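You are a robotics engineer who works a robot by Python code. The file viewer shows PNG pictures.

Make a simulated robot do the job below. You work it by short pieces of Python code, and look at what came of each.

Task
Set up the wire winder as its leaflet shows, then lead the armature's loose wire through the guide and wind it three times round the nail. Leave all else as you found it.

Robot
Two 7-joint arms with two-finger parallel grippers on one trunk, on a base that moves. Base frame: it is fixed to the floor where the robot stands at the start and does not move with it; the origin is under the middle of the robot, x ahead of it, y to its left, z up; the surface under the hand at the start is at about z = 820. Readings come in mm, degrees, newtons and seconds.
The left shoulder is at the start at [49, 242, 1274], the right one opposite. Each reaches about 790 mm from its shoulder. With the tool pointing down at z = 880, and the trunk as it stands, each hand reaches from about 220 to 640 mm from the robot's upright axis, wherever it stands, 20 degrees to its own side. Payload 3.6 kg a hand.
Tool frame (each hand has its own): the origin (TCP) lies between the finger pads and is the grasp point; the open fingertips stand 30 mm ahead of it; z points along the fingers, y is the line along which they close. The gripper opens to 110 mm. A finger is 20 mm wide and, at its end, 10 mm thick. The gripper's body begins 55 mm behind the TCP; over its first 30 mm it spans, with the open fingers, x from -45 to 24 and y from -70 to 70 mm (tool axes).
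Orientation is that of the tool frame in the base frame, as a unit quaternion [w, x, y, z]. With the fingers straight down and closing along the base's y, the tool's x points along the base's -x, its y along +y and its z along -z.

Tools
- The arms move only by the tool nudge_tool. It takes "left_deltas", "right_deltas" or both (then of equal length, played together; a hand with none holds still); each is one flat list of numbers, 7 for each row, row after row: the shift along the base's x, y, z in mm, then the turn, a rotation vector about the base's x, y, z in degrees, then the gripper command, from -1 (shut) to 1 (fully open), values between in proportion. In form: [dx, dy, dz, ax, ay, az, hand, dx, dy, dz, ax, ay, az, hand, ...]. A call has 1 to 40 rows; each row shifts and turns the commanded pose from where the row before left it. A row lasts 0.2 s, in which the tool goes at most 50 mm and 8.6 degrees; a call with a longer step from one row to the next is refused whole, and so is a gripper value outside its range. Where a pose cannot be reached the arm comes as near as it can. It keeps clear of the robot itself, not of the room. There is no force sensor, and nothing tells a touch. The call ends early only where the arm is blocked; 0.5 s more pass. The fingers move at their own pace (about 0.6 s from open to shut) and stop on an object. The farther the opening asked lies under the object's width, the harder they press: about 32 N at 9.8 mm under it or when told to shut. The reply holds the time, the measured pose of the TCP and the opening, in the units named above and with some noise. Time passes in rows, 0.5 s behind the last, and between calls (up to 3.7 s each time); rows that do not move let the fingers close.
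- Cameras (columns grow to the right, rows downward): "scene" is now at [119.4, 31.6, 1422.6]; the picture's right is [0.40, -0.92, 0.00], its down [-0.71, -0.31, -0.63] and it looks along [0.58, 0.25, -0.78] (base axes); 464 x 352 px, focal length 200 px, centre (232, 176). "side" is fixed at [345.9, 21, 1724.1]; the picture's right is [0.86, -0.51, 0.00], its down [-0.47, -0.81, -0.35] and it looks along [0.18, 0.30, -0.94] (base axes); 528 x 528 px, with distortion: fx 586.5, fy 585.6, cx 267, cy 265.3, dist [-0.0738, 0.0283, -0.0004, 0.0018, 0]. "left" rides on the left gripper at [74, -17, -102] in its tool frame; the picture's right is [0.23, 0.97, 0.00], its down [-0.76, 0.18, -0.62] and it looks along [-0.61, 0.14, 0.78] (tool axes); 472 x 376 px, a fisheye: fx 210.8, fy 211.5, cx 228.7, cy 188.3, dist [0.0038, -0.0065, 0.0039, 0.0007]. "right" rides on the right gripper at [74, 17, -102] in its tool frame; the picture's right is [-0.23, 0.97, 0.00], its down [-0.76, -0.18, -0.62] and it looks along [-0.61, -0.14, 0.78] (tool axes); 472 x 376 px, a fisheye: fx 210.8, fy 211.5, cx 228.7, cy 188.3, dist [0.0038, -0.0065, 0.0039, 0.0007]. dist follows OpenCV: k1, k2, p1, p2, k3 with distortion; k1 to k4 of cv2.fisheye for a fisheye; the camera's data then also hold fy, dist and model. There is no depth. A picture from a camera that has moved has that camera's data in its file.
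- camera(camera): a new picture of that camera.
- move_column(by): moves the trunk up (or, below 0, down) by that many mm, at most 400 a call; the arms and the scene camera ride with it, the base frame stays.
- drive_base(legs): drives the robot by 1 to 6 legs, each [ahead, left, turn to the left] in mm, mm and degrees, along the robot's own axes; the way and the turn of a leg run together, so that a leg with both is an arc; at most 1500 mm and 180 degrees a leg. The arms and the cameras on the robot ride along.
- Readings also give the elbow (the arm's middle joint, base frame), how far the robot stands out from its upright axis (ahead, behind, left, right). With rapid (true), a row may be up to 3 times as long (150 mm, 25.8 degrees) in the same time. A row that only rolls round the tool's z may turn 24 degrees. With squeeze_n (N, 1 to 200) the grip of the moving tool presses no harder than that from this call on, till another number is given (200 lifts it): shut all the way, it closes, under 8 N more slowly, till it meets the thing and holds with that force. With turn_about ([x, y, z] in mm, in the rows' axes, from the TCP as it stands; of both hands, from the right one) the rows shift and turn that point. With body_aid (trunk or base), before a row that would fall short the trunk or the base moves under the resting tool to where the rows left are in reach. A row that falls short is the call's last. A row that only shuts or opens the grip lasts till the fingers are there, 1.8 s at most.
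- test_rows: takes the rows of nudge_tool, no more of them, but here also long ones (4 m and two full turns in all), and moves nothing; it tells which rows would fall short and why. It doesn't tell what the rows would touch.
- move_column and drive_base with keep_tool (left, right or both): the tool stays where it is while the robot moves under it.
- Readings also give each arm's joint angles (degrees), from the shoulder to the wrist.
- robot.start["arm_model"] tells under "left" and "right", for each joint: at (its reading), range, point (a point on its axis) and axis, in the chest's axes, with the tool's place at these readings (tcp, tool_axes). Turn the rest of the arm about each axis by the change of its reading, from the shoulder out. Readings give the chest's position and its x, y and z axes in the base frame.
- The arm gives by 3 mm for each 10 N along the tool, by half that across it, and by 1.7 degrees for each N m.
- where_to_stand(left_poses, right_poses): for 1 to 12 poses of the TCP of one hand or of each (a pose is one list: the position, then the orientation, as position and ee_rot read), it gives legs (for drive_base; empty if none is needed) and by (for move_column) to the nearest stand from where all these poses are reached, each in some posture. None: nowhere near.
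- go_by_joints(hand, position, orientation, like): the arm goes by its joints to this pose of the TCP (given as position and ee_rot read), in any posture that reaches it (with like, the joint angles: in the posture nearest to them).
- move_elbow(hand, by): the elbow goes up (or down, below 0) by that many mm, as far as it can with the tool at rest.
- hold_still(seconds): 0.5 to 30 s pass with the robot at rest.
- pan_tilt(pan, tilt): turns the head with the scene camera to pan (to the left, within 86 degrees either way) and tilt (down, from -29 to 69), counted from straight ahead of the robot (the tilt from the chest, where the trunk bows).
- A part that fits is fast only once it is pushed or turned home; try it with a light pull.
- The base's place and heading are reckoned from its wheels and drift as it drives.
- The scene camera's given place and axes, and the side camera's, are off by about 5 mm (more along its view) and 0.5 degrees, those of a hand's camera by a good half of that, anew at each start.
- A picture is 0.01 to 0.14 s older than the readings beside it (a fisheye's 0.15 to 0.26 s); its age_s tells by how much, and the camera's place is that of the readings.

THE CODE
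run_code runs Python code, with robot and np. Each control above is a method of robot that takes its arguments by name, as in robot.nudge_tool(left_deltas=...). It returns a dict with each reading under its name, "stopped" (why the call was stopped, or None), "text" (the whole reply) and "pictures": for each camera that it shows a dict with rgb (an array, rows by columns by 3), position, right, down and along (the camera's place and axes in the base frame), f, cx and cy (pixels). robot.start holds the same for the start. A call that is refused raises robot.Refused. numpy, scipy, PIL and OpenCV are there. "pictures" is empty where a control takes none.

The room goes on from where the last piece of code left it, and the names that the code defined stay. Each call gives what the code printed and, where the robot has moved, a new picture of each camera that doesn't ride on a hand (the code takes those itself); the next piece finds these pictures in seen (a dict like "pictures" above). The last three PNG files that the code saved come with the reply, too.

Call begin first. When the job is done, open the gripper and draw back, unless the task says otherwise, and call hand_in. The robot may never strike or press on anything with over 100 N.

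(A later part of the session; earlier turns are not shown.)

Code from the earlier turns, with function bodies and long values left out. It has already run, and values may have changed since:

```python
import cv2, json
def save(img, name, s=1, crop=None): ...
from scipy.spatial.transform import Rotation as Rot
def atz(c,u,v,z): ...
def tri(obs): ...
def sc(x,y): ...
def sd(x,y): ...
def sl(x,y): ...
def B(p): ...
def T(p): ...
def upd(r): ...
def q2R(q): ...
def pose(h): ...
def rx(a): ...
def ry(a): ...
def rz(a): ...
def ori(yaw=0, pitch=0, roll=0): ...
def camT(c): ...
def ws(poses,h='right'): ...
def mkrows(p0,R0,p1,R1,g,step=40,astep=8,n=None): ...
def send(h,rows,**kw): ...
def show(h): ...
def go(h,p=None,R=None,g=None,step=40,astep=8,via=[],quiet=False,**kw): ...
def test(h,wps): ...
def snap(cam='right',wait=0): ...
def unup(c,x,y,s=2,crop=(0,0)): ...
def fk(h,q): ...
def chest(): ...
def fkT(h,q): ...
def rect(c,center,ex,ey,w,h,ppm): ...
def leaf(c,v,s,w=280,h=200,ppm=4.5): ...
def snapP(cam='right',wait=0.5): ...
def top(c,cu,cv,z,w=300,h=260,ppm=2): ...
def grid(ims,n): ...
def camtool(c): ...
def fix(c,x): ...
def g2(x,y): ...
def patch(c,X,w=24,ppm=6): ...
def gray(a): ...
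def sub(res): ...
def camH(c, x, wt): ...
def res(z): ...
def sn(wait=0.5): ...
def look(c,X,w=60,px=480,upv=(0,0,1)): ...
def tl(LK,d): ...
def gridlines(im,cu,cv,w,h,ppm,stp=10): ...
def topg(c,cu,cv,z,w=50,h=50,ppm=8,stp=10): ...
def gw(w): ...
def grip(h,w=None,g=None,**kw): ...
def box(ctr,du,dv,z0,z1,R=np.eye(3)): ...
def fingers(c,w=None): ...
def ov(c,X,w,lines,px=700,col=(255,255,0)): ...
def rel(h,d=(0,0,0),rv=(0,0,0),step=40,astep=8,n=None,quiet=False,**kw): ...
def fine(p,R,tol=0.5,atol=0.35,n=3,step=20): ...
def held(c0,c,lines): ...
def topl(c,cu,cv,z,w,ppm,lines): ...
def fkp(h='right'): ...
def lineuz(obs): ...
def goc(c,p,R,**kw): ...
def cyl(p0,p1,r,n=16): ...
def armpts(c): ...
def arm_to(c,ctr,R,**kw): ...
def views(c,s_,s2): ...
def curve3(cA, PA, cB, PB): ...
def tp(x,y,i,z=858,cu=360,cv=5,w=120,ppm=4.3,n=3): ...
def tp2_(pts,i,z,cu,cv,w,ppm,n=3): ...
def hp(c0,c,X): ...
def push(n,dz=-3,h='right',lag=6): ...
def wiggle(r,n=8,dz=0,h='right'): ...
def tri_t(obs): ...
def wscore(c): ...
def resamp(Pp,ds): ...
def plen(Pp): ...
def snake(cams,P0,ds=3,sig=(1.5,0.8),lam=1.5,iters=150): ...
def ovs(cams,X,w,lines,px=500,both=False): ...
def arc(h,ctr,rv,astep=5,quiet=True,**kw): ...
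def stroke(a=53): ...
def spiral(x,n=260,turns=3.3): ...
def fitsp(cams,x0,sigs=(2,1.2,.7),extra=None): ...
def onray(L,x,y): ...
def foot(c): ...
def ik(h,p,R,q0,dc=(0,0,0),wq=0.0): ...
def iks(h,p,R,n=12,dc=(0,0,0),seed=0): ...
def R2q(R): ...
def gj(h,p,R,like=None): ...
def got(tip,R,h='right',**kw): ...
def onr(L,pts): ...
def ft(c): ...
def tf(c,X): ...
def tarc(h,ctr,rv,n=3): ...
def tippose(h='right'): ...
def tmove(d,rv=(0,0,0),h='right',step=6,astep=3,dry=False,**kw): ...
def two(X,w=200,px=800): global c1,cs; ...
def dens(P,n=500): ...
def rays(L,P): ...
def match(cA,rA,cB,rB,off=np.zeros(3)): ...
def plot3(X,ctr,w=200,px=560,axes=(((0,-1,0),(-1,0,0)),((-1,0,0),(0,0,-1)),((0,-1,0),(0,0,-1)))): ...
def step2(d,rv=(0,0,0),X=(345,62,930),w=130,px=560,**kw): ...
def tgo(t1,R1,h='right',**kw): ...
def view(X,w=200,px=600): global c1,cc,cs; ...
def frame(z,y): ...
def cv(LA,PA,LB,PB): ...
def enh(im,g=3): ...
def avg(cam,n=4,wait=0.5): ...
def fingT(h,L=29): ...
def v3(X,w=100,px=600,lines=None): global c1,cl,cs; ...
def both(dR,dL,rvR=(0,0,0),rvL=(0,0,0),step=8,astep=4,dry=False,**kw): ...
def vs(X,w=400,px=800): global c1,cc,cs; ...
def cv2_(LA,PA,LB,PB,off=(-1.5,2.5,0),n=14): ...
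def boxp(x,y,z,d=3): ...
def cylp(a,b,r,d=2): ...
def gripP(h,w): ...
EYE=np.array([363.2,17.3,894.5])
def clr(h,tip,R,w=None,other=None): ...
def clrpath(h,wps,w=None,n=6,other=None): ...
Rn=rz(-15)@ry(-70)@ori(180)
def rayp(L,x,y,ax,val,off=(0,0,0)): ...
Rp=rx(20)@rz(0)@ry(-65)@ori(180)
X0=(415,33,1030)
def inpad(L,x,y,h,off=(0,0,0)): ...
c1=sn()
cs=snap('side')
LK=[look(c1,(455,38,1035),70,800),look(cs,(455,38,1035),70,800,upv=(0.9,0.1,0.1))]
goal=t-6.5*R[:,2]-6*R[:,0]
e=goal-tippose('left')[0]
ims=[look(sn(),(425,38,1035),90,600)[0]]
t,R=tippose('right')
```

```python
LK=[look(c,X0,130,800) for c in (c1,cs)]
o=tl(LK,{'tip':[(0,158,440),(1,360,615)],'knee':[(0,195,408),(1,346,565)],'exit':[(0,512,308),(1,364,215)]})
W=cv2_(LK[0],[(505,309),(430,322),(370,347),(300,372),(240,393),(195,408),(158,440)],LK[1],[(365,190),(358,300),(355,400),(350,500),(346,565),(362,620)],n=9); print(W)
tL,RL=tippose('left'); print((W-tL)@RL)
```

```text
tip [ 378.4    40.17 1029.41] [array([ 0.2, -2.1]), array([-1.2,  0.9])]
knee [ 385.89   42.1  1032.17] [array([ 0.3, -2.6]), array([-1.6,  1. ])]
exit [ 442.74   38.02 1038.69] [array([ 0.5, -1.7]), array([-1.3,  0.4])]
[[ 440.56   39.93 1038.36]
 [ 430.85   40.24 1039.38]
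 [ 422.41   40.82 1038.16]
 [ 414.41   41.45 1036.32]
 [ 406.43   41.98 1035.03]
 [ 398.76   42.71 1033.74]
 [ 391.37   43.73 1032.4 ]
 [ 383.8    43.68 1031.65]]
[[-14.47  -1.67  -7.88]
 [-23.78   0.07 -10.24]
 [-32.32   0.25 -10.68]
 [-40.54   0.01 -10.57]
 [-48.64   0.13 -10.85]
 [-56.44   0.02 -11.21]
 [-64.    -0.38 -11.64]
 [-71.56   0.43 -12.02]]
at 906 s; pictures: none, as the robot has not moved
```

```python
ex_t=np.array([-10,0,-8.3]); d_t=np.array([-1,0,-0.055]); d_t/=np.linalg.norm(d_t); tp_t=(o['tip']-tL)@RL; print(tp_t)
for yaw in (0,-8):
  for pit in (-20,-24,-28):
    for roll in (10,20,28):
        R=rz(yaw)@ry(pit)@rx(roll)@RL; dd=R@d_t; out=[]
        for s_ in (76,60,45,30,20):
            tip=EYE-dd*s_-R@ex_t; c=clr('left',tip,R,other=((305,55,880),Rn,14))
            out.append((round(c['arm']),round(c['guide']),round(c['posts'])))
        tip=EYE-dd*76-R@ex_t
        print(yaw,pit,roll,'desc',round(np.degrees(np.arcsin(-dd[2]))),'hd',round(np.degrees(np.arctan2(dd[1],dd[0]))),np.round(tip),out)
```

```text
[-77.07   3.11  -9.05]
0 -20 10 desc 28 hd 173 [442.   5. 928.] [(10, 64, 34), (1, 48, 34), (0, 33, 36), (1, 18, 37), (2, 8, 39)]
0 -20 20 desc 26 hd 171 [443.   4. 926.] [(10, 64, 33), (1, 48, 33), (0, 33, 35), (1, 18, 37), (2, 8, 39)]
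0 -20 28 desc 25 hd 171 [444.   4. 924.] [(9, 64, 32), (1, 48, 32), (0, 34, 32), (0, 19, 33), (2, 9, 37)]
0 -24 10 desc 31 hd 172 [440.   5. 933.] [(14, 64, 35), (4, 48, 35), (1, 33, 36), (2, 18, 37), (4, 8, 40)]
0 -24 20 desc 30 hd 171 [441.   4. 931.] [(14, 64, 33), (4, 48, 34), (2, 33, 35), (2, 18, 37), (4, 8, 39)]
0 -24 28 desc 29 hd 170 [441.   4. 930.] [(13, 64, 33), (4, 48, 33), (2, 33, 33), (2, 18, 34), (4, 8, 38)]
0 -28 10 desc 35 hd 172 [437.   5. 939.] [(18, 63, 36), (8, 47, 36), (4, 32, 36), (5, 17, 37), (6, 7, 40)]
0 -28 20 desc 34 hd 171 [438.   4. 937.] [(18, 63, 34), (8, 47, 35), (5, 32, 35), (5, 17, 37), (7, 8, 40)]
0 -28 28 desc 33 hd 170 [439.   4. 935.] [(17, 63, 34), (8, 47, 34), (5, 32, 34), (6, 17, 36), (7, 8, 39)]
-8 -20 10 desc 28 hd 165 [440.  -6. 928.] [(10, 64, 24), (1, 48, 25), (0, 33, 28), (1, 18, 31), (2, 8, 35)]
-8 -20 20 desc 26 hd 163 [440.  -7. 926.] [(10, 64, 21), (0, 48, 23), (0, 33, 27), (1, 18, 31), (2, 8, 35)]
-8 -20 28 desc 25 hd 163 [441.  -7. 924.] [(9, 64, 21), (0, 48, 23), (0, 33, 26), (0, 18, 29), (2, 8, 35)]
-8 -24 10 desc 31 hd 164 [437.  -6. 933.] [(14, 63, 26), (4, 47, 26), (2, 32, 28), (2, 18, 32), (4, 8, 36)]
-8 -24 20 desc 30 hd 163 [438.  -6. 931.] [(14, 63, 23), (4, 47, 24), (2, 32, 27), (2, 18, 31), (4, 8, 35)]
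-8 -24 28 desc 29 hd 162 [439.  -7. 930.] [(13, 63, 22), (4, 47, 23), (2, 32, 27), (3, 18, 31), (4, 8, 35)]
-8 -28 10 desc 35 hd 164 [434.  -5. 939.] [(18, 63, 28), (8, 47, 28), (5, 32, 29), (5, 17, 32), (6, 7, 37)]
-8 -28 20 desc 34 hd 163 [435.  -6. 937.] [(18, 63, 26), (8, 47, 26), (5, 32, 28), (6, 17, 32), (7, 7, 36)]
-8 -28 28 desc 33 hd 162 [436.  -6. 935.] [(17, 63, 24), (8, 47, 25), (5, 32, 27), (6, 17, 32), (7, 7, 36)]
at 906 s; pictures: none, as the robot has not moved
```

```python
wpsR=[((340,40,1045),Rp),((330,62,1010),Rn),((318,62,920),Rn),((312,55,880),Rn)]
clrpath('right',wpsR)
test('right',[(np.array(t)-29*R[:,2],R) for t,R in wpsR])
RLt=ry(-24)@rx(14)@RL; dd=RLt@d_t
tip0=EYE-dd*84-RLt@ex_t+[0,0,12]; print(tip0, tip0+RLt@tp_t)
clrpath('left',[(tip0+[0,10,50],RLt),(tip0,RLt)],other=((312,55,880),Rn,14))
test('left',[(np.array(t)-29*RLt[:,2],RLt) for t in (tip0+[0,10,50],tip0,tip0+[0,0,-12],EYE-dd*25-RLt@ex_t)])
```

```text
[ 340.   40. 1045.] {'nail': 50, 'disc': 155, 'guide': 118, 'arm': 127, 'posts': 126, 'table': 179, 'hand': 60}
[ 330.   62. 1010.] {'nail': 53, 'disc': 151, 'guide': 103, 'arm': 122, 'posts': 112, 'table': 169, 'hand': 74}
[318.  62. 920.] {'nail': 45, 'disc': 69, 'guide': 51, 'arm': 83, 'posts': 87, 'table': 82, 'hand': 106}
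[312.  55. 880.] {'nail': 44, 'disc': 33, 'guide': 45, 'arm': 81, 'posts': 88, 'table': 42, 'hand': 163}
every row is in reach
[446.94   3.52 948.64] [378.19  11.41 913.41]
[447.  14. 999.] {'nail': 86, 'disc': 182, 'guide': 112, 'arm': 80, 'posts': 83, 'table': 162, 'hand': 121}
[447.   4. 949.] {'nail': 52, 'disc': 143, 'guide': 79, 'arm': 32, 'posts': 39, 'table': 112, 'hand': 93}
every row is in reach
at 906 s; pictures: scene, side
```

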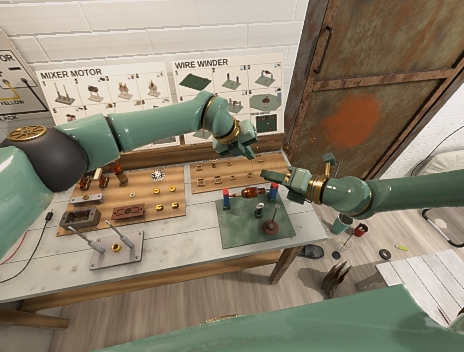

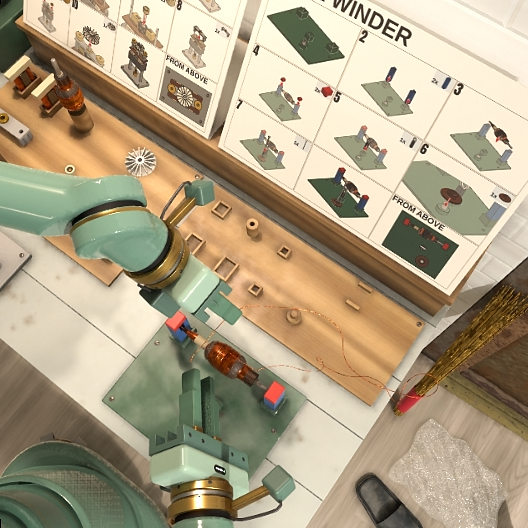

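```python
for roll in (0,7,14):
  R=ry(-24)@rx(roll)@RL; d_=R@d_t
  for s_ in (76,60,45,35,25):
    tip=EYE-d_*s_-R@ex_t; c=clr('left',tip,R,other=((312,55,880),Rn,14)); print(roll,s_,np.round(tip),{k:round(v) for k,v in c.items()})
```

```text
0 76 [439.   6. 935.] {'nail': 50, 'disc': 129, 'guide': 63, 'arm': 15, 'posts': 29, 'table': 97, 'hand': 79}
0 60 [426.   7. 927.] {'nail': 34, 'disc': 113, 'guide': 48, 'arm': 4, 'posts': 27, 'table': 88, 'hand': 63}
0 45 [413.   8. 919.] {'nail': 19, 'disc': 99, 'guide': 33, 'arm': 1, 'posts': 27, 'table': 80, 'hand': 49}
0 35 [405.   9. 913.] {'nail': 10, 'disc': 89, 'guide': 23, 'arm': 2, 'posts': 28, 'table': 75, 'hand': 40}
0 25 [396.  10. 908.] {'nail': 3, 'disc': 80, 'guide': 13, 'arm': 2, 'posts': 28, 'table': 69, 'hand': 31}
7 76 [440.   5. 934.] {'nail': 48, 'disc': 128, 'guide': 64, 'arm': 14, 'posts': 35, 'table': 96, 'hand': 77}
7 60 [426.   7. 925.] {'nail': 34, 'disc': 113, 'guide': 48, 'arm': 4, 'posts': 36, 'table': 88, 'hand': 61}
7 45 [413.   8. 918.] {'nail': 19, 'disc': 98, 'guide': 33, 'arm': 1, 'posts': 36, 'table': 80, 'hand': 46}
7 35 [405.   9. 912.] {'nail': 9, 'disc': 89, 'guide': 23, 'arm': 2, 'posts': 37, 'table': 75, 'hand': 37}
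7 25 [397.  10. 907.] {'nail': 1, 'disc': 79, 'guide': 13, 'arm': 2, 'posts': 38, 'table': 69, 'hand': 27}
14 76 [440.   4. 933.] {'nail': 41, 'disc': 127, 'guide': 64, 'arm': 14, 'posts': 34, 'table': 96, 'hand': 79}
14 60 [427.   6. 924.] {'nail': 30, 'disc': 112, 'guide': 48, 'arm': 4, 'posts': 34, 'table': 88, 'hand': 63}
14 45 [414.   8. 917.] {'nail': 19, 'disc': 97, 'guide': 33, 'arm': 2, 'posts': 35, 'table': 80, 'hand': 48}
14 35 [405.   9. 911.] {'nail': 10, 'disc': 88, 'guide': 23, 'arm': 2, 'posts': 37, 'table': 75, 'hand': 38}
14 25 [397.  11. 906.] {'nail': 1, 'disc': 78, 'guide': 13, 'arm': 3, 'posts': 38, 'table': 70, 'hand': 28}
at 906 s; pictures: none, as the robot has not moved
```

```python
for t,R in wpsR:
    r=tgo(t,R,step=10,astep=4)
    if r.get('stopped'): print(r['stopped']); break
RLt=ry(-24)@rx(8)@RL; dd=RLt@d_t
tip0=EYE-dd*84-RLt@ex_t+[0,0,10]
tgo(tip0+[0,10,50],RLt,h='left',step=6)
tgo(tip0,RLt,h='left',step=6)
v3((380,17,905),90,640)
t,R=tippose('left'); print(t+R@tp_t)
```

```text
right p [ 314.52   35.29 1057.7 ] yaw,pitch,roll [143.66 -58.58 -40.63] w 15.9 j [74.1, 45.9, -117.6, 140.1, 15.8, -106.8, -20.2]
tip [ 340.84   39.38 1046.23]
right p [ 305.25   68.09 1017.  ] yaw,pitch,roll [165.27 -70.08   0.27] w 15.9 j [47.3, 26.5, -97.5, 124.4, 34.6, -151.6, -19.5]
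tip [ 331.59   61.02 1007.12]
right p [288.9   69.46 930.5 ] yaw,pitch,roll [165.   -70.09   0.08] w 15.9 j [45.8, 23.2, -108.8, 110.1, 26.2, -141.5, -12.2]
tip [315.22  62.36 920.62]
right p [287.53  62.11 888.6 ] yaw,pitch,roll [165.1  -70.15   0.01] w 15.9 j [44.9, 21.8, -113.0, 102.4, 22.2, -135.0, -9.8]
tip [313.89  55.09 878.75]
left p [ 430.53   25.7  1019.9 ] yaw,pitch,roll [173.8  -34.46  20.28] w 0.1 j [86.3, -5.5, -109.0, 74.4, -142.7, 53.1, 75.3]
tip [444.75  14.04 997.47]
left p [430.82  16.35 970.2 ] yaw,pitch,roll [174.14 -34.78  20.33] w 0.1 j [79.2, -9.2, -110.3, 65.6, -146.2, 49.0, 75.9]
tip [445.22   4.74 947.87]
[377.39  11.98 912.15]
at 919 s; pictures: scene, side, b.png
```

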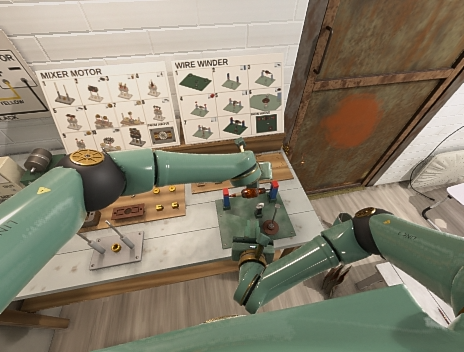

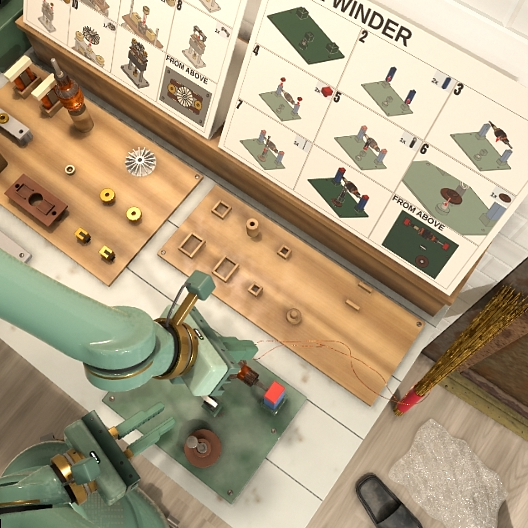

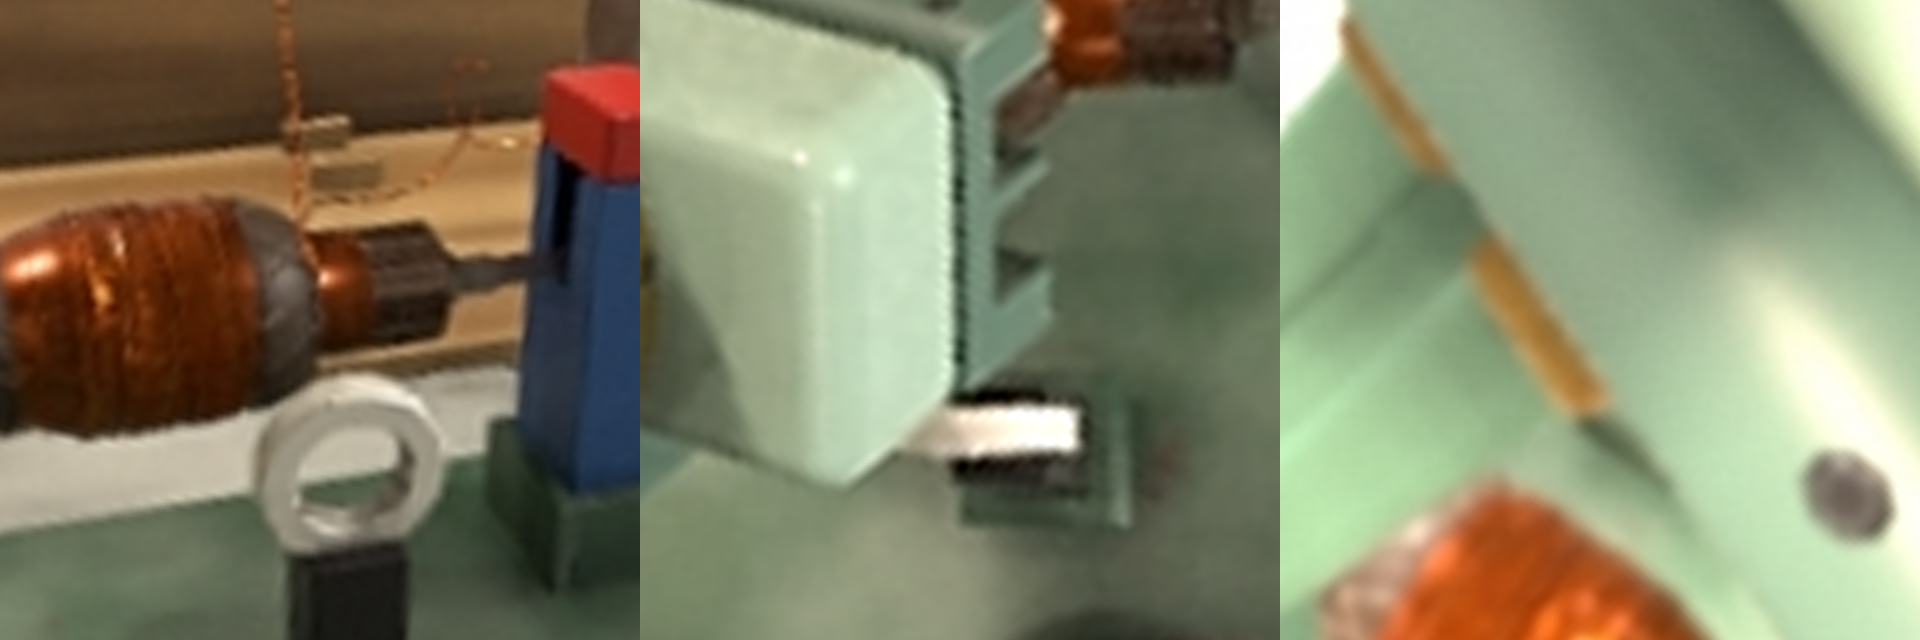

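```python
def wireL():
    t,R=tippose('left'); return t+np.array([ex_t,ex_t+d_t*60,tp_t])@R.T
def ringL(E=None):
    E=EYE if E is None else E; a=np.linspace(0,2*np.pi,40)
    return [E+np.c_[np.full(40,du),r*np.cos(a),r*np.sin(a)] for du,r in ((-3.5,7),(3.5,7),(-3.5,13))]
def avr(n=3):
    c=sn(); c['rgb']=np.mean([c['rgb']]+[snap('right')['rgb'] for i in range(n-1)],0).astype(np.uint8); return c
c1=avr(4)
save(np.hstack([look(c1,(380,15,908),70,800)[0],ov(c1,(380,15,908),70,ringL()+[wireL()]+fingT('left'),800,(0,255,255))]),'b.png')
```

```text
at 920 s; pictures: scene, side, b.png
```

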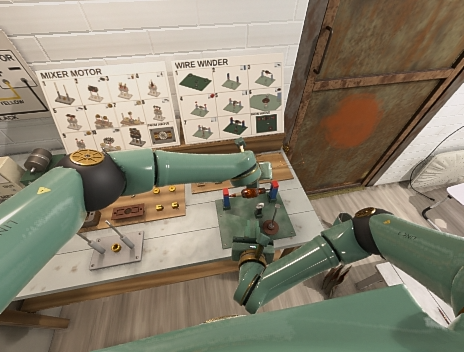

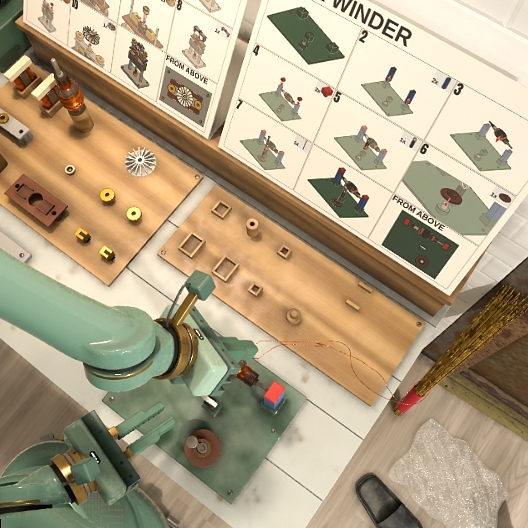

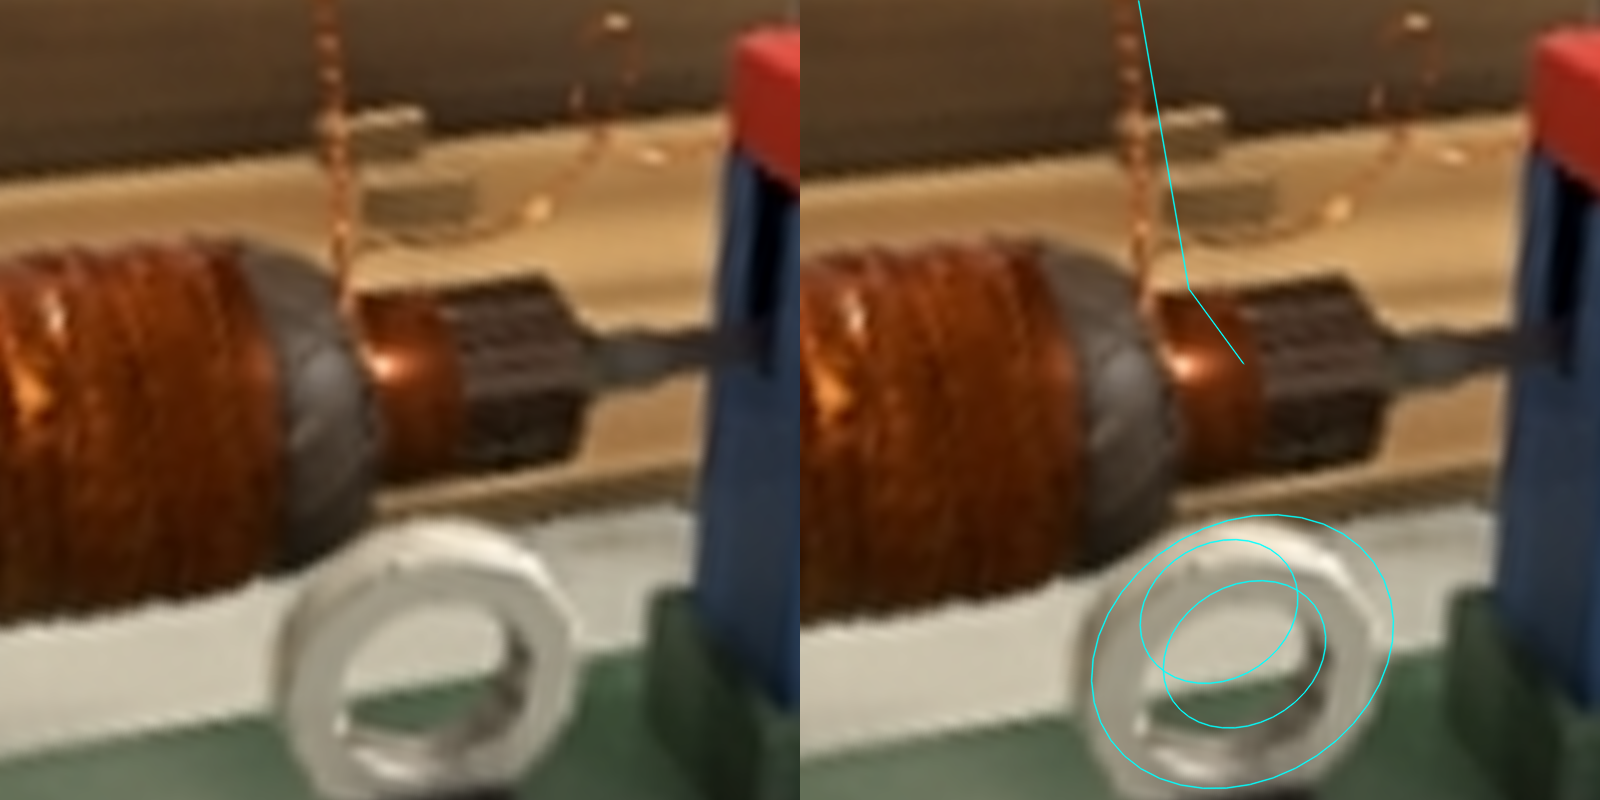

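```python
cA=c1
Ro=Rot.from_rotvec(np.radians(-70)*Rn[:,2]).as_matrix()@Rn; print(Ro)
to=np.array([315,72,898.])
print('cam',to+Ro@np.array([74,17,-131]))
wps=[((315,68,900),Rn),(to,Ro)]
clrpath('right',wps); test('right',[(np.array(t)-29*R[:,2],R) for t,R in wps])
```

```text
[[ 0.36  0.22  0.91]
 [ 0.88 -0.41 -0.24]
 [ 0.32  0.88 -0.34]]
cam [226.23 161.76 981.6 ]
[315.  68. 900.] {'nail': 46, 'disc': 37, 'guide': 44, 'arm': 80, 'posts': 88, 'table': 45, 'hand': 76}
[315.  72. 898.] {'nail': 56, 'disc': 59, 'guide': 51, 'arm': 83, 'posts': 88, 'table': 43, 'hand': 71}
every row is in reach
at 920 s; pictures: scene, side
```

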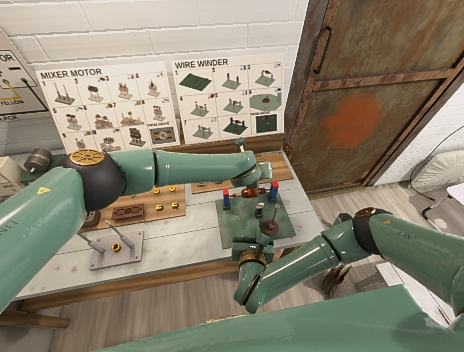

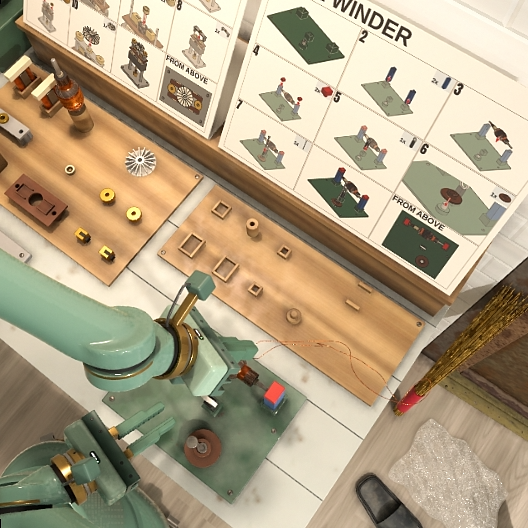

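```python
to=np.array([345,72,897.])
grip('right',4)
tgo((315,68,900),Rn,step=8)
clrpath('right',[(to,Ro)])
tgo(to,Ro,step=8,astep=5)
c1=avr(4)
save(np.hstack([look(c1,(385,15,908),110,800)[0],ov(c1,(385,15,908),110,ringL()+[wireL()]+fingT('left'),800,(0,255,255))]),'b.png')
```

```text
width 4.0
right p [288.68  74.87 911.5 ] yaw,pitch,roll [165.24 -69.92   0.23] w 4.0 j [44.4, 21.3, -109.6, 105.8, 23.9, -138.5, -12.3]
tip [314.99  67.81 901.54]
[345.  72. 897.] {'nail': 50, 'disc': 63, 'guide': 32, 'arm': 54, 'posts': 65, 'table': 33, 'hand': 54}
right p [318.33  80.8  907.8 ] yaw,pitch,roll [-112.36  -18.78   68.88] w 4.0 j [61.5, 12.5, -127.1, 101.1, 46.5, -140.5, -62.7]
tip [344.63  73.62 897.91]
at 926 s; pictures: scene, side, b.png
```

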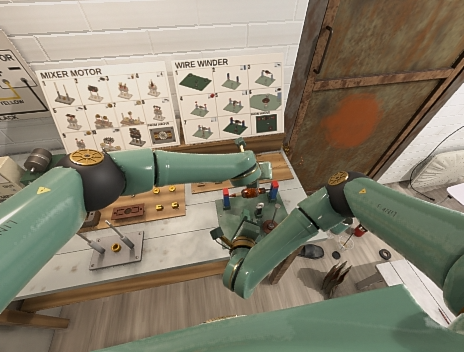

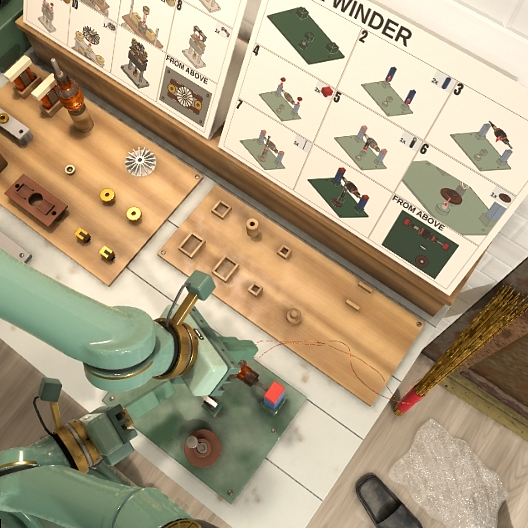

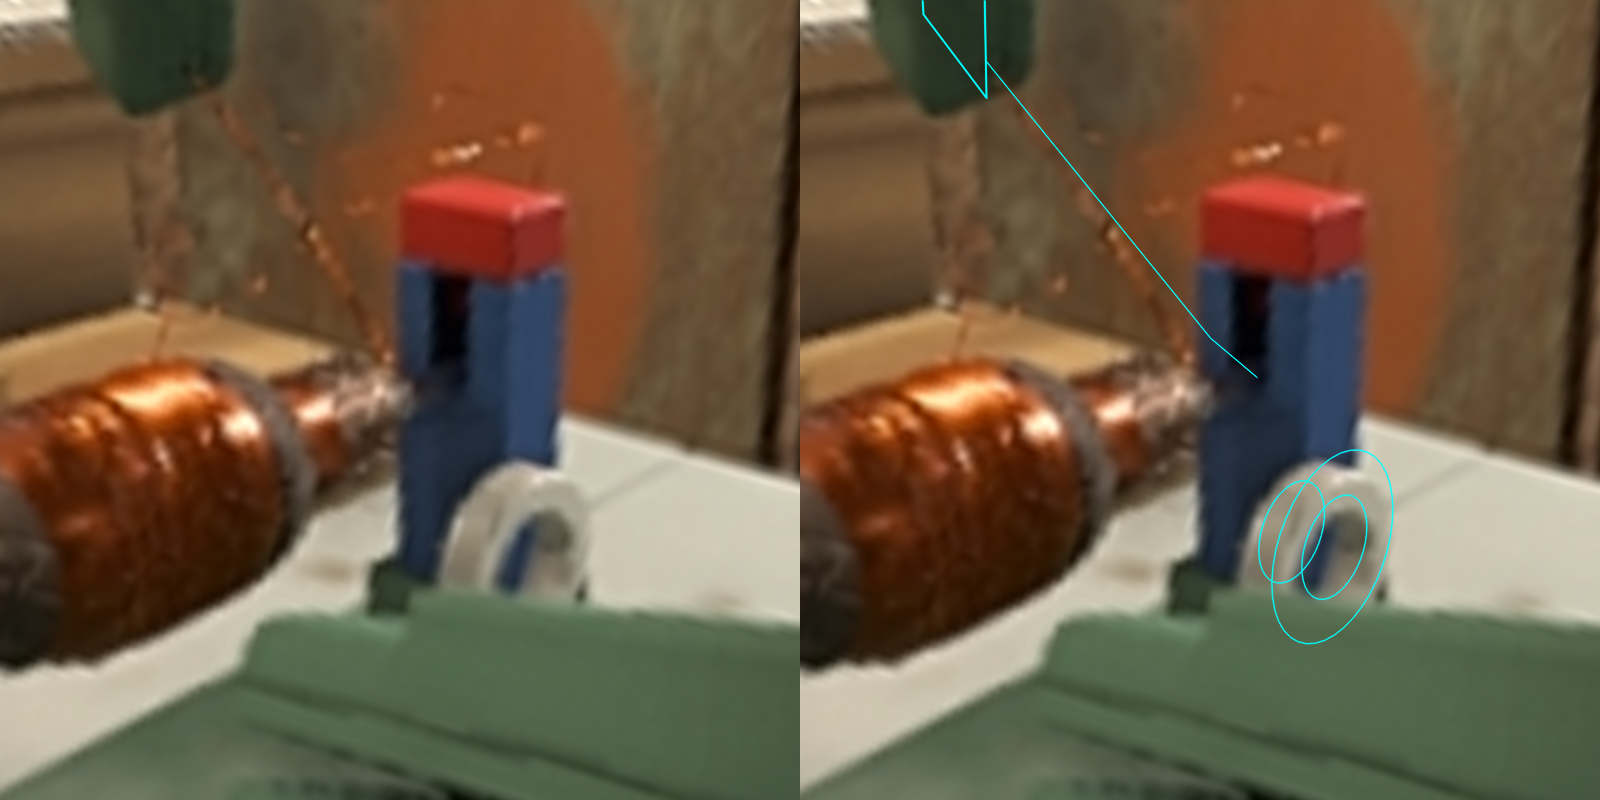

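```python
LK=[look(cA,(380,15,908),70,800),look(c1,(385,15,908),110,800)]
o=tl(LK,{'ringfront':[(0,432,684),(1,530,568)],'knee':[(0,349,305),(1,388,358)]})
W=cv2_(LK[1],[(215,100),(270,180),(312,235),(360,310),(388,358)],LK[0],[(318,-150),(326,0),(334,130),(342,250),(350,310),(375,365)],off=(0,0,0),n=7); print(W)
print(wireL())
```

```text
ringfront [359.5   18.45 891.99] [array([0., 0.]), array([ 0., -0.])]
knee [384.26  18.29 915.32] [array([0.1, 0.3]), array([ 0.3, -0.2])]
[[426.98   9.06 943.8 ]
 [419.31  10.83 938.44]
 [410.96  12.75 933.8 ]
 [402.9   14.6  929.41]
 [395.81  16.18 924.83]
 [389.58  17.5  920.03]
 [384.25  18.18 914.99]]
[[433.47   8.89 949.05]
 [382.88  15.24 917.41]
 [377.39  11.98 912.25]]
at 926 s; pictures: none, as the robot has not moved
```

```python
EYE=np.array([363.0,18.4,892.0])
def fineL(goal,R,h='left',step=3):
    tgo(goal,R,h=h,step=step); e=goal-tippose(h)[0]
    if np.linalg.norm(e)>1.3: tmove(e,h=h)
tL0=tippose('left')[0]
tmove((-3,0,-8),step=6)
fineL(tL0+[-6,0.5,-9],RLt)
c1=avr(4)
save(np.hstack([look(c1,(372,17,900),60,800)[0],ov(c1,(372,17,900),60,ringL(),800,(0,255,255))]),'b.png')
```

```text
right p [317.28  81.13 900.  ] yaw,pitch,roll [-112.49  -18.87   68.86] w 4.0 j [60.7, 11.9, -127.6, 99.7, 45.8, -139.8, -62.3]
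tip [343.56  73.91 890.1 ]
left p [426.25  15.56 962.1 ] yaw,pitch,roll [174.14 -34.78  20.33] w 0.1 j [78.2, -9.2, -110.7, 66.0, -148.0, 49.1, 77.3]
tip [440.65   3.96 939.77]
left p [425.82  17.37 961.6 ] yaw,pitch,roll [174.14 -34.78  20.33] w 0.1 j [78.2, -8.9, -110.7, 66.6, -148.4, 49.3, 77.6]
tip [440.22   5.77 939.27]
at 929 s; pictures: scene, side, b.png
```

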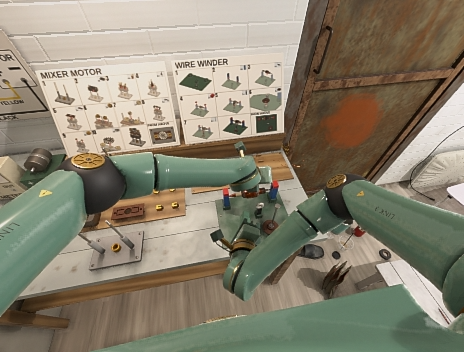

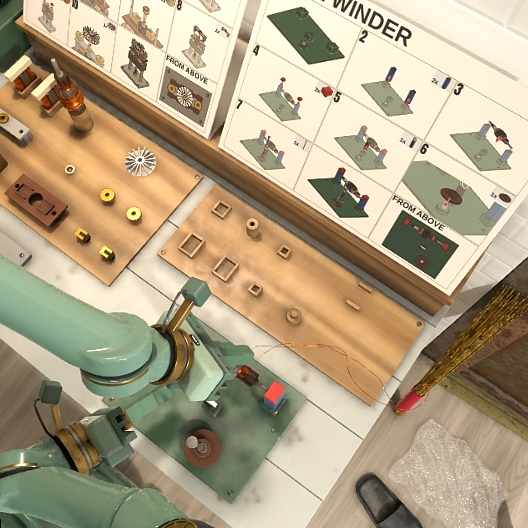

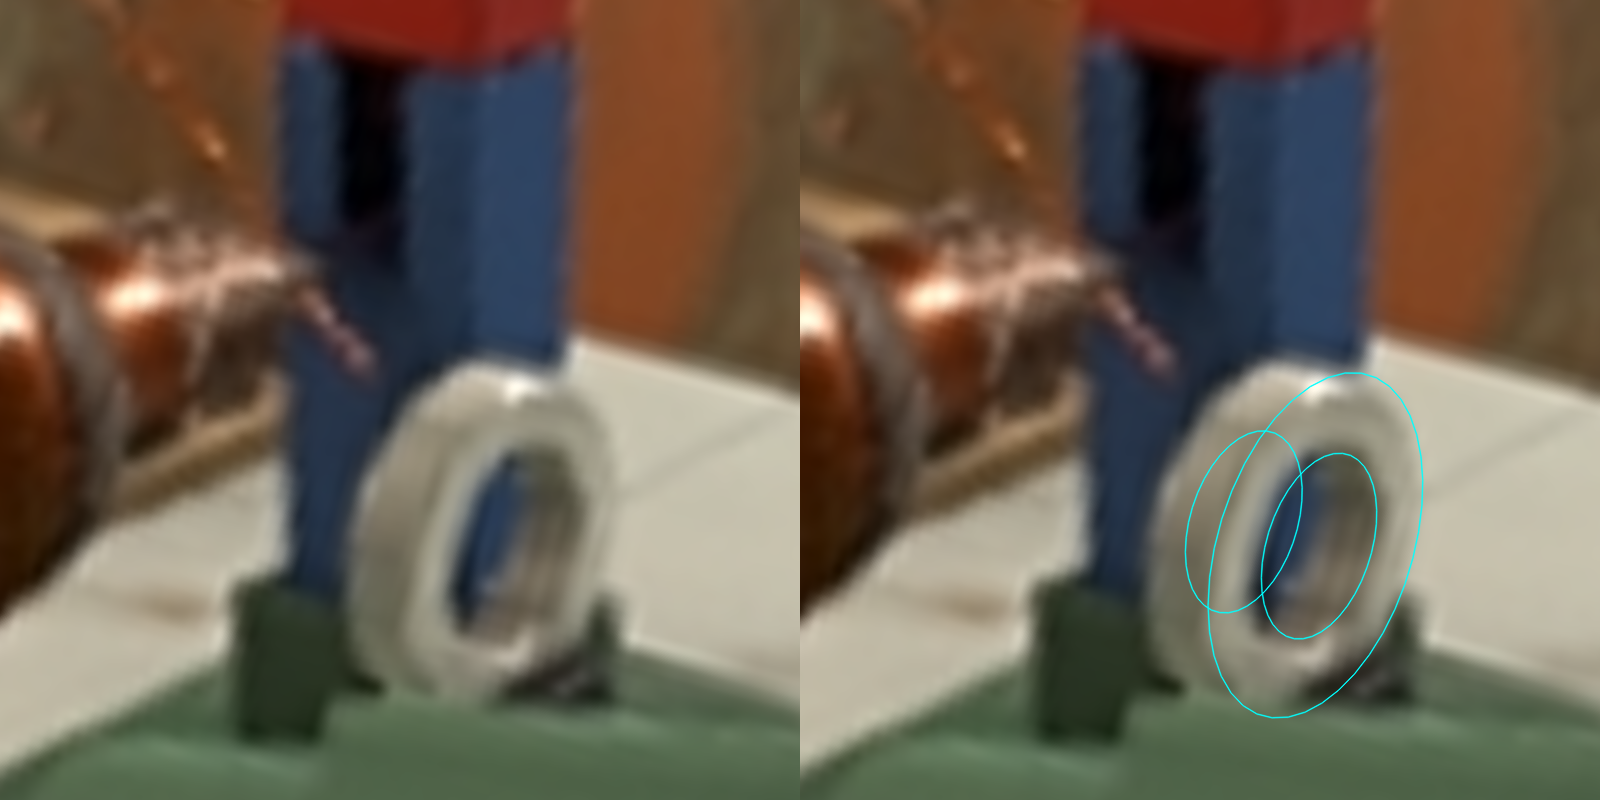

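```python
L=look(c1,(372,17,900),60,800)
tipw=rayp(L,372,372,1,18.8); print(tipw, rayp(L,215,150,1,18))
t0=tippose('left')[0]; offw=tipw-t0
ims=[]
for g in [(367,18.6,895),(358,18.6,888)]:
    print({k:round(v) for k,v in clr('left',np.array(g)-offw,RLt).items()})
    fineL(np.array(g)-offw,RLt,step=2.5)
    c1=avr(3); ims.append(look(c1,(372,17,900),70,800)[0])
save(np.hstack(ims),'b.png')
```

```text
[373.17  18.8  902.44] [389.38  18.   916.49]
{'nail': 43, 'disc': 122, 'guide': 58, 'arm': 11, 'posts': 35, 'table': 94, 'hand': 41}
left p [419.34  15.66 953.1 ] yaw,pitch,roll [173.77 -34.6   20.42] w 0.1 j [77.2, -8.8, -111.1, 67.0, -149.9, 49.1, 78.5]
tip [433.59   3.92 930.73]
left p [420.42  19.76 953.9 ] yaw,pitch,roll [173.76 -34.73  20.32] w 0.1 j [77.4, -8.4, -111.0, 67.6, -149.9, 49.2, 78.4]
tip [434.73   8.07 931.55]
{'nail': 33, 'disc': 111, 'guide': 46, 'arm': 3, 'posts': 34, 'table': 87, 'hand': 30}
left p [409.94  17.57 947.9 ] yaw,pitch,roll [174.2  -34.68  20.21] w 0.1 j [76.5, -8.8, -111.4, 68.5, -152.7, 50.6, 80.7]
tip [424.34   6.03 925.52]
at 933 s; pictures: scene, side, b.png
```

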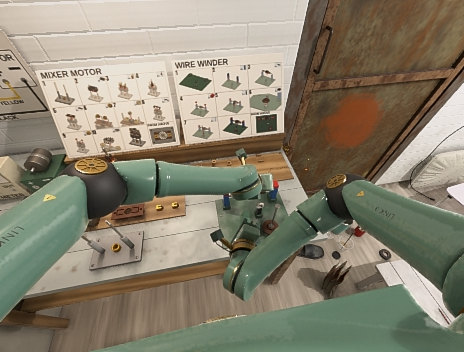

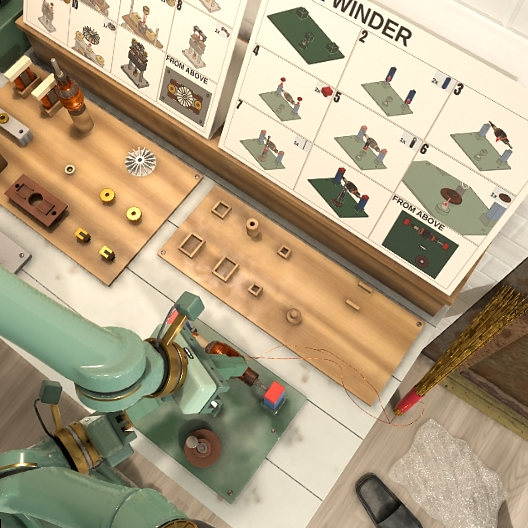

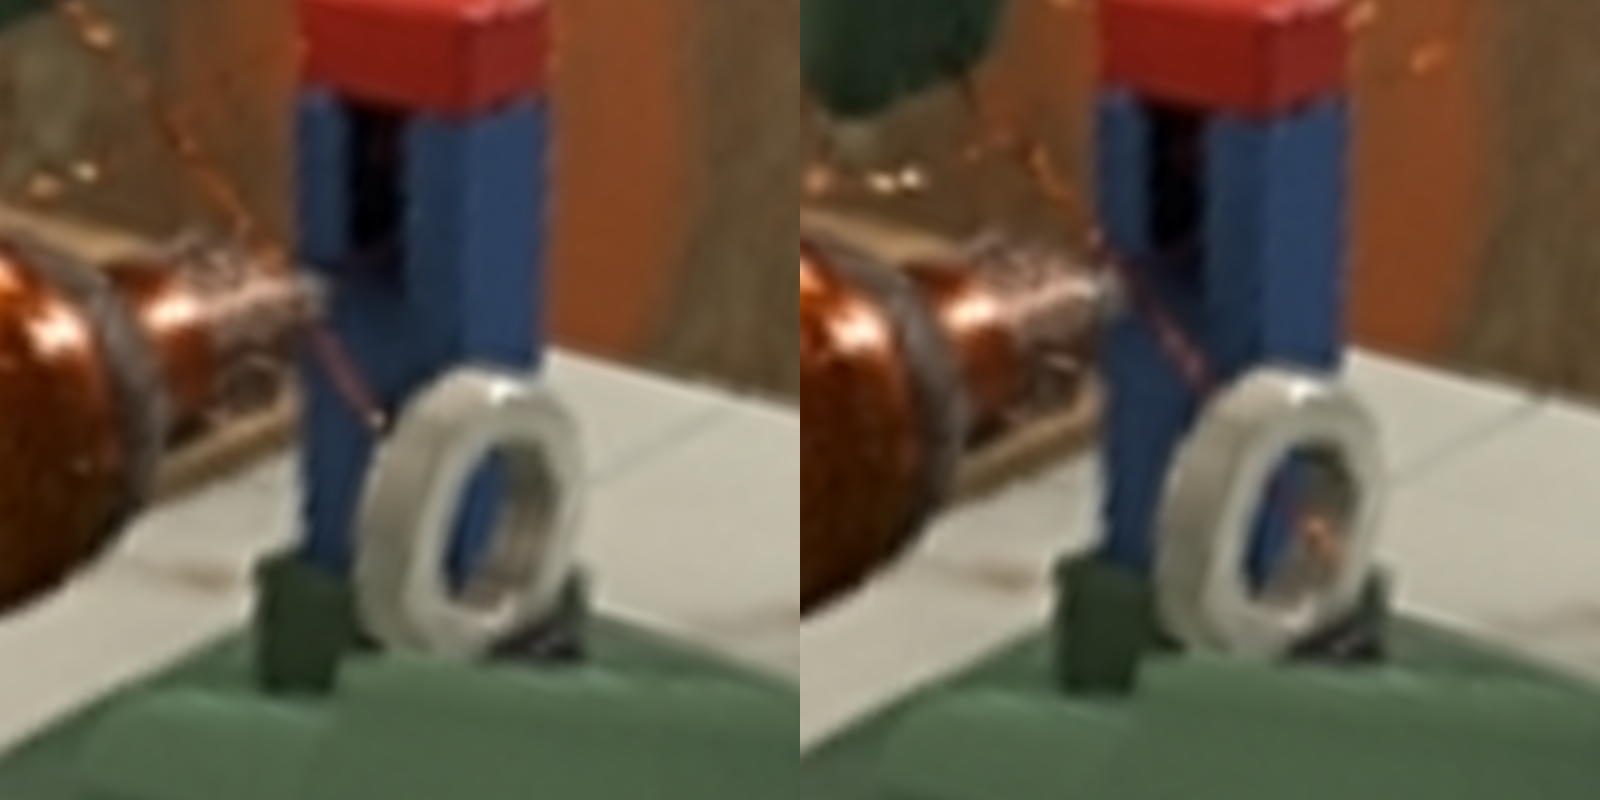

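```python
tmove((-15,3,-3),step=6)
t0=tippose('left')[0]
for g in [(415,7,920.5),(405.5,8,915.5)]:
    print({k:round(v) for k,v in clr('left',np.array(g),RLt).items()})
ims=[]
for g in [(415,7,920.5),(405.5,8,915.5)]:
    tgo(np.array(g),RLt,h='left',step=2.5)
    c1=avr(3); ims.append(look(c1,(378,17,900),100,800)[0])
save(np.hstack(ims),'b.png')
```

```text
right p [301.51  82.37 896.3 ] yaw,pitch,roll [-112.49  -18.87   68.86] w 4.0 j [56.2, 13.3, -124.3, 100.2, 42.6, -142.4, -63.9]
tip [327.8   75.14 886.4 ]
{'nail': 22, 'disc': 101, 'guide': 36, 'arm': 3, 'posts': 35, 'table': 83, 'hand': 34}
{'nail': 11, 'disc': 91, 'guide': 25, 'arm': 4, 'posts': 36, 'table': 78, 'hand': 23}
left p [399.54  18.38 943.2 ] yaw,pitch,roll [174.24 -34.65  20.34] w 0.1 j [75.7, -8.6, -111.8, 70.0, -155.0, 51.6, 82.5]
tip [413.91   6.8  920.83]
left p [391.9   18.78 937.6 ] yaw,pitch,roll [173.71 -34.59  20.26] w 0.1 j [75.0, -8.0, -112.2, 71.6, -157.0, 52.1, 83.6]
tip [406.15   7.11 915.2 ]
at 938 s; pictures: scene, side, b.png
```

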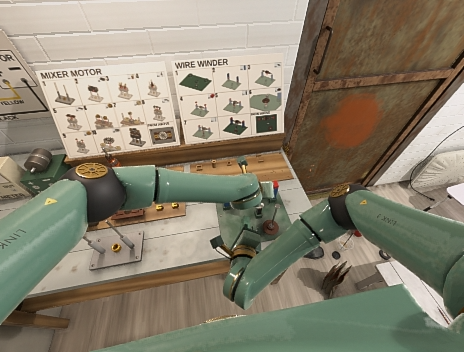

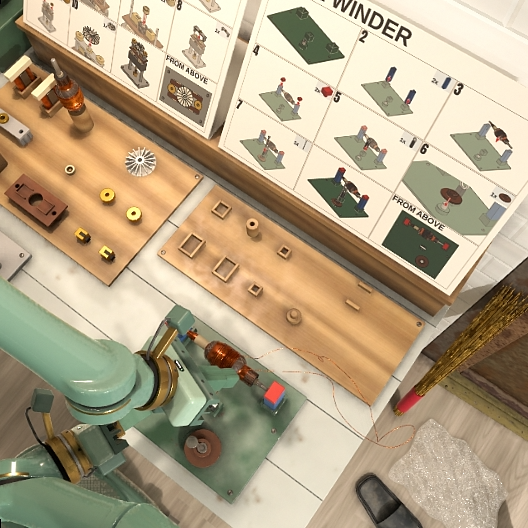

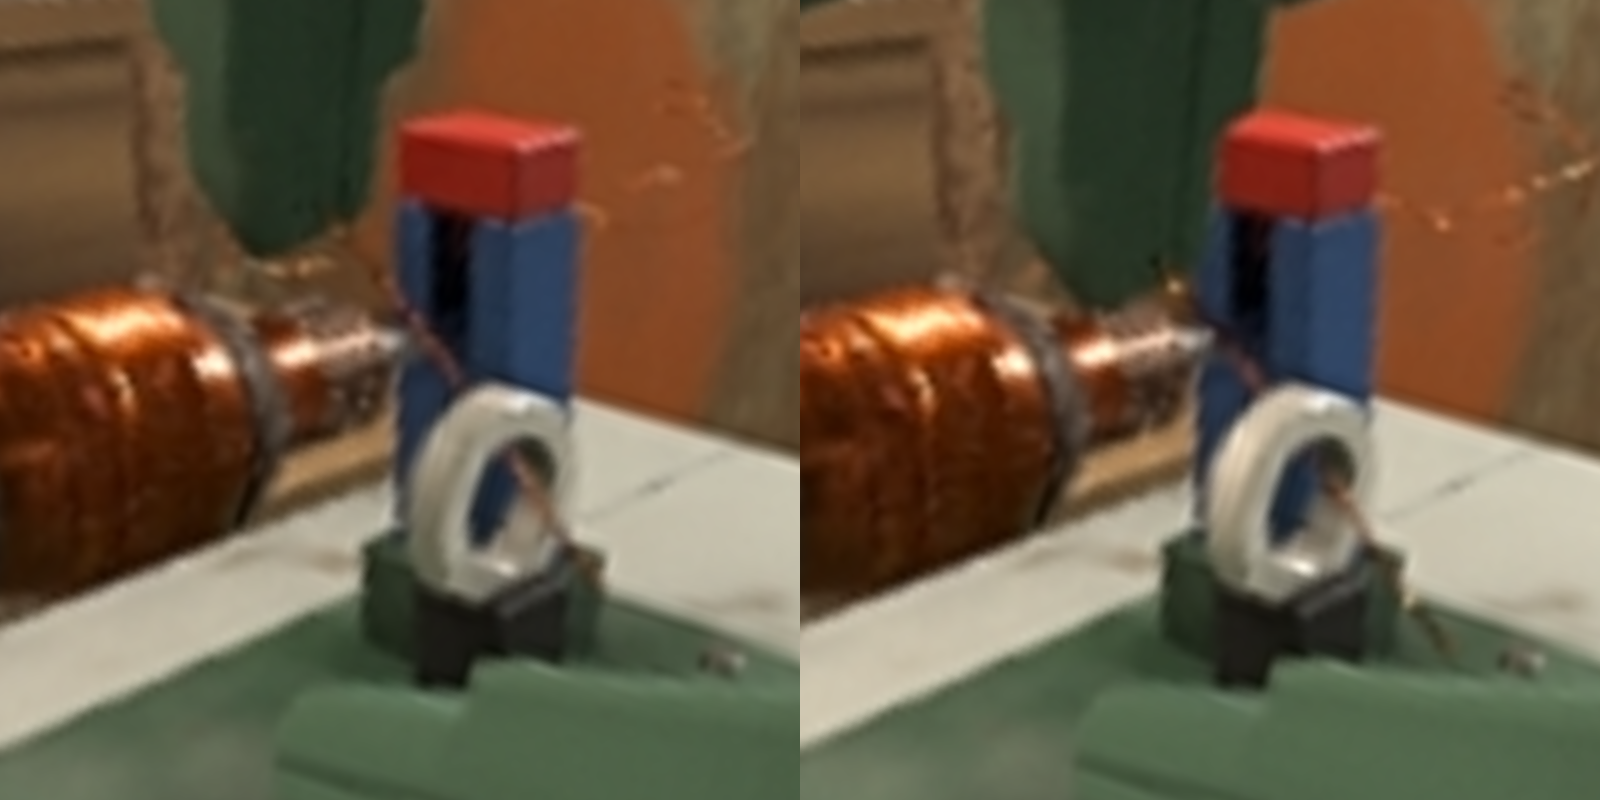

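```python
t0,R0=tippose('left'); print(t0+R0@ex_t)
wps=[]
for b,s_,sl in [(5,30,33),(11,22,28),(15,18,24)]:
    R=ry(b)@R0; hd=np.radians(170); d_=np.array([np.cos(hd)*np.cos(np.radians(sl)),np.sin(hd)*np.cos(np.radians(sl)),-np.sin(np.radians(sl))])
    wps.append((EYE+[0,-1,2]-d_*s_-R@ex_t,R))
clrpath('left',wps); test('left',[(np.array(t)-29*R[:,2],R) for t,R in wps])
```

```text
[394.06  11.5  916.04]
[400.   9. 909.] {'nail': 12, 'disc': 83, 'guide': 18, 'arm': 1, 'posts': 35, 'table': 72, 'hand': 25}
[394.  10. 901.] {'nail': 12, 'disc': 74, 'guide': 11, 'arm': 0, 'posts': 34, 'table': 65, 'hand': 27}
[391.  10. 897.] {'nail': 14, 'disc': 70, 'guide': 8, 'arm': 1, 'posts': 30, 'table': 62, 'hand': 32}
every row is in reach
at 938 s; pictures: scene, side
```

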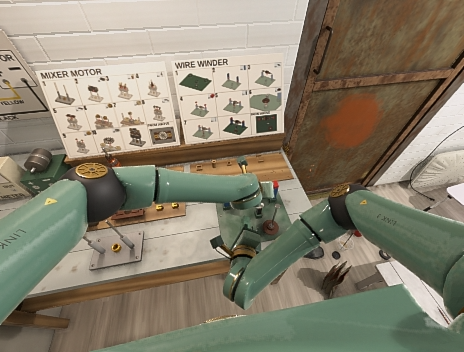

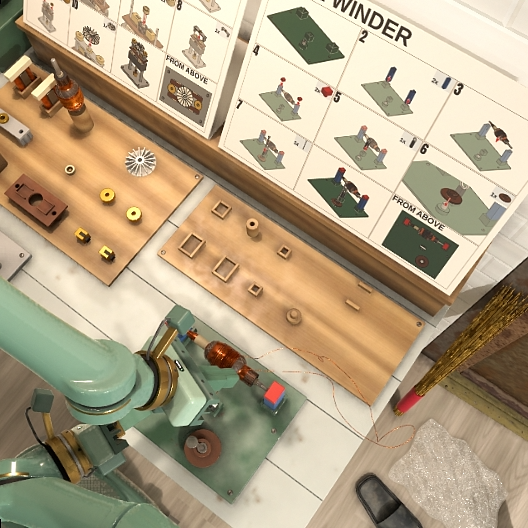

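```python
wps=[((398.5,7.5,911.5),ry(6)@R0),((391,8,905),ry(13)@R0)]
clrpath('left',wps)
for t,R in wps: tgo(t,R,h='left',step=2.5,astep=2)
c1=avr(3)
save(np.hstack([look(c1,(365,17,895),100,800)[0],cv2.resize(c1['rgb'],(1004,800),interpolation=cv2.INTER_CUBIC)]),'b.png')
```

```text
[398.   8. 912.] {'nail': 12, 'disc': 84, 'guide': 19, 'arm': 4, 'posts': 35, 'table': 75, 'hand': 25}
[391.   8. 905.] {'nail': 15, 'disc': 75, 'guide': 12, 'arm': 3, 'posts': 35, 'table': 69, 'hand': 31}
left p [386.35  16.46 935.4 ] yaw,pitch,roll [174.44 -28.72  21.39] w 0.1 j [75.1, -7.7, -110.5, 70.5, -147.4, 50.7, 78.2]
tip [398.24   4.67 911.72]
left p [382.09  22.82 929.8 ] yaw,pitch,roll [173.92 -21.58  21.82] w 0.1 j [75.5, -7.8, -109.7, 67.5, -133.9, 49.2, 69.4]
tip [390.8   11.05 904.77]
at 941 s; pictures: scene, side, b.png
```

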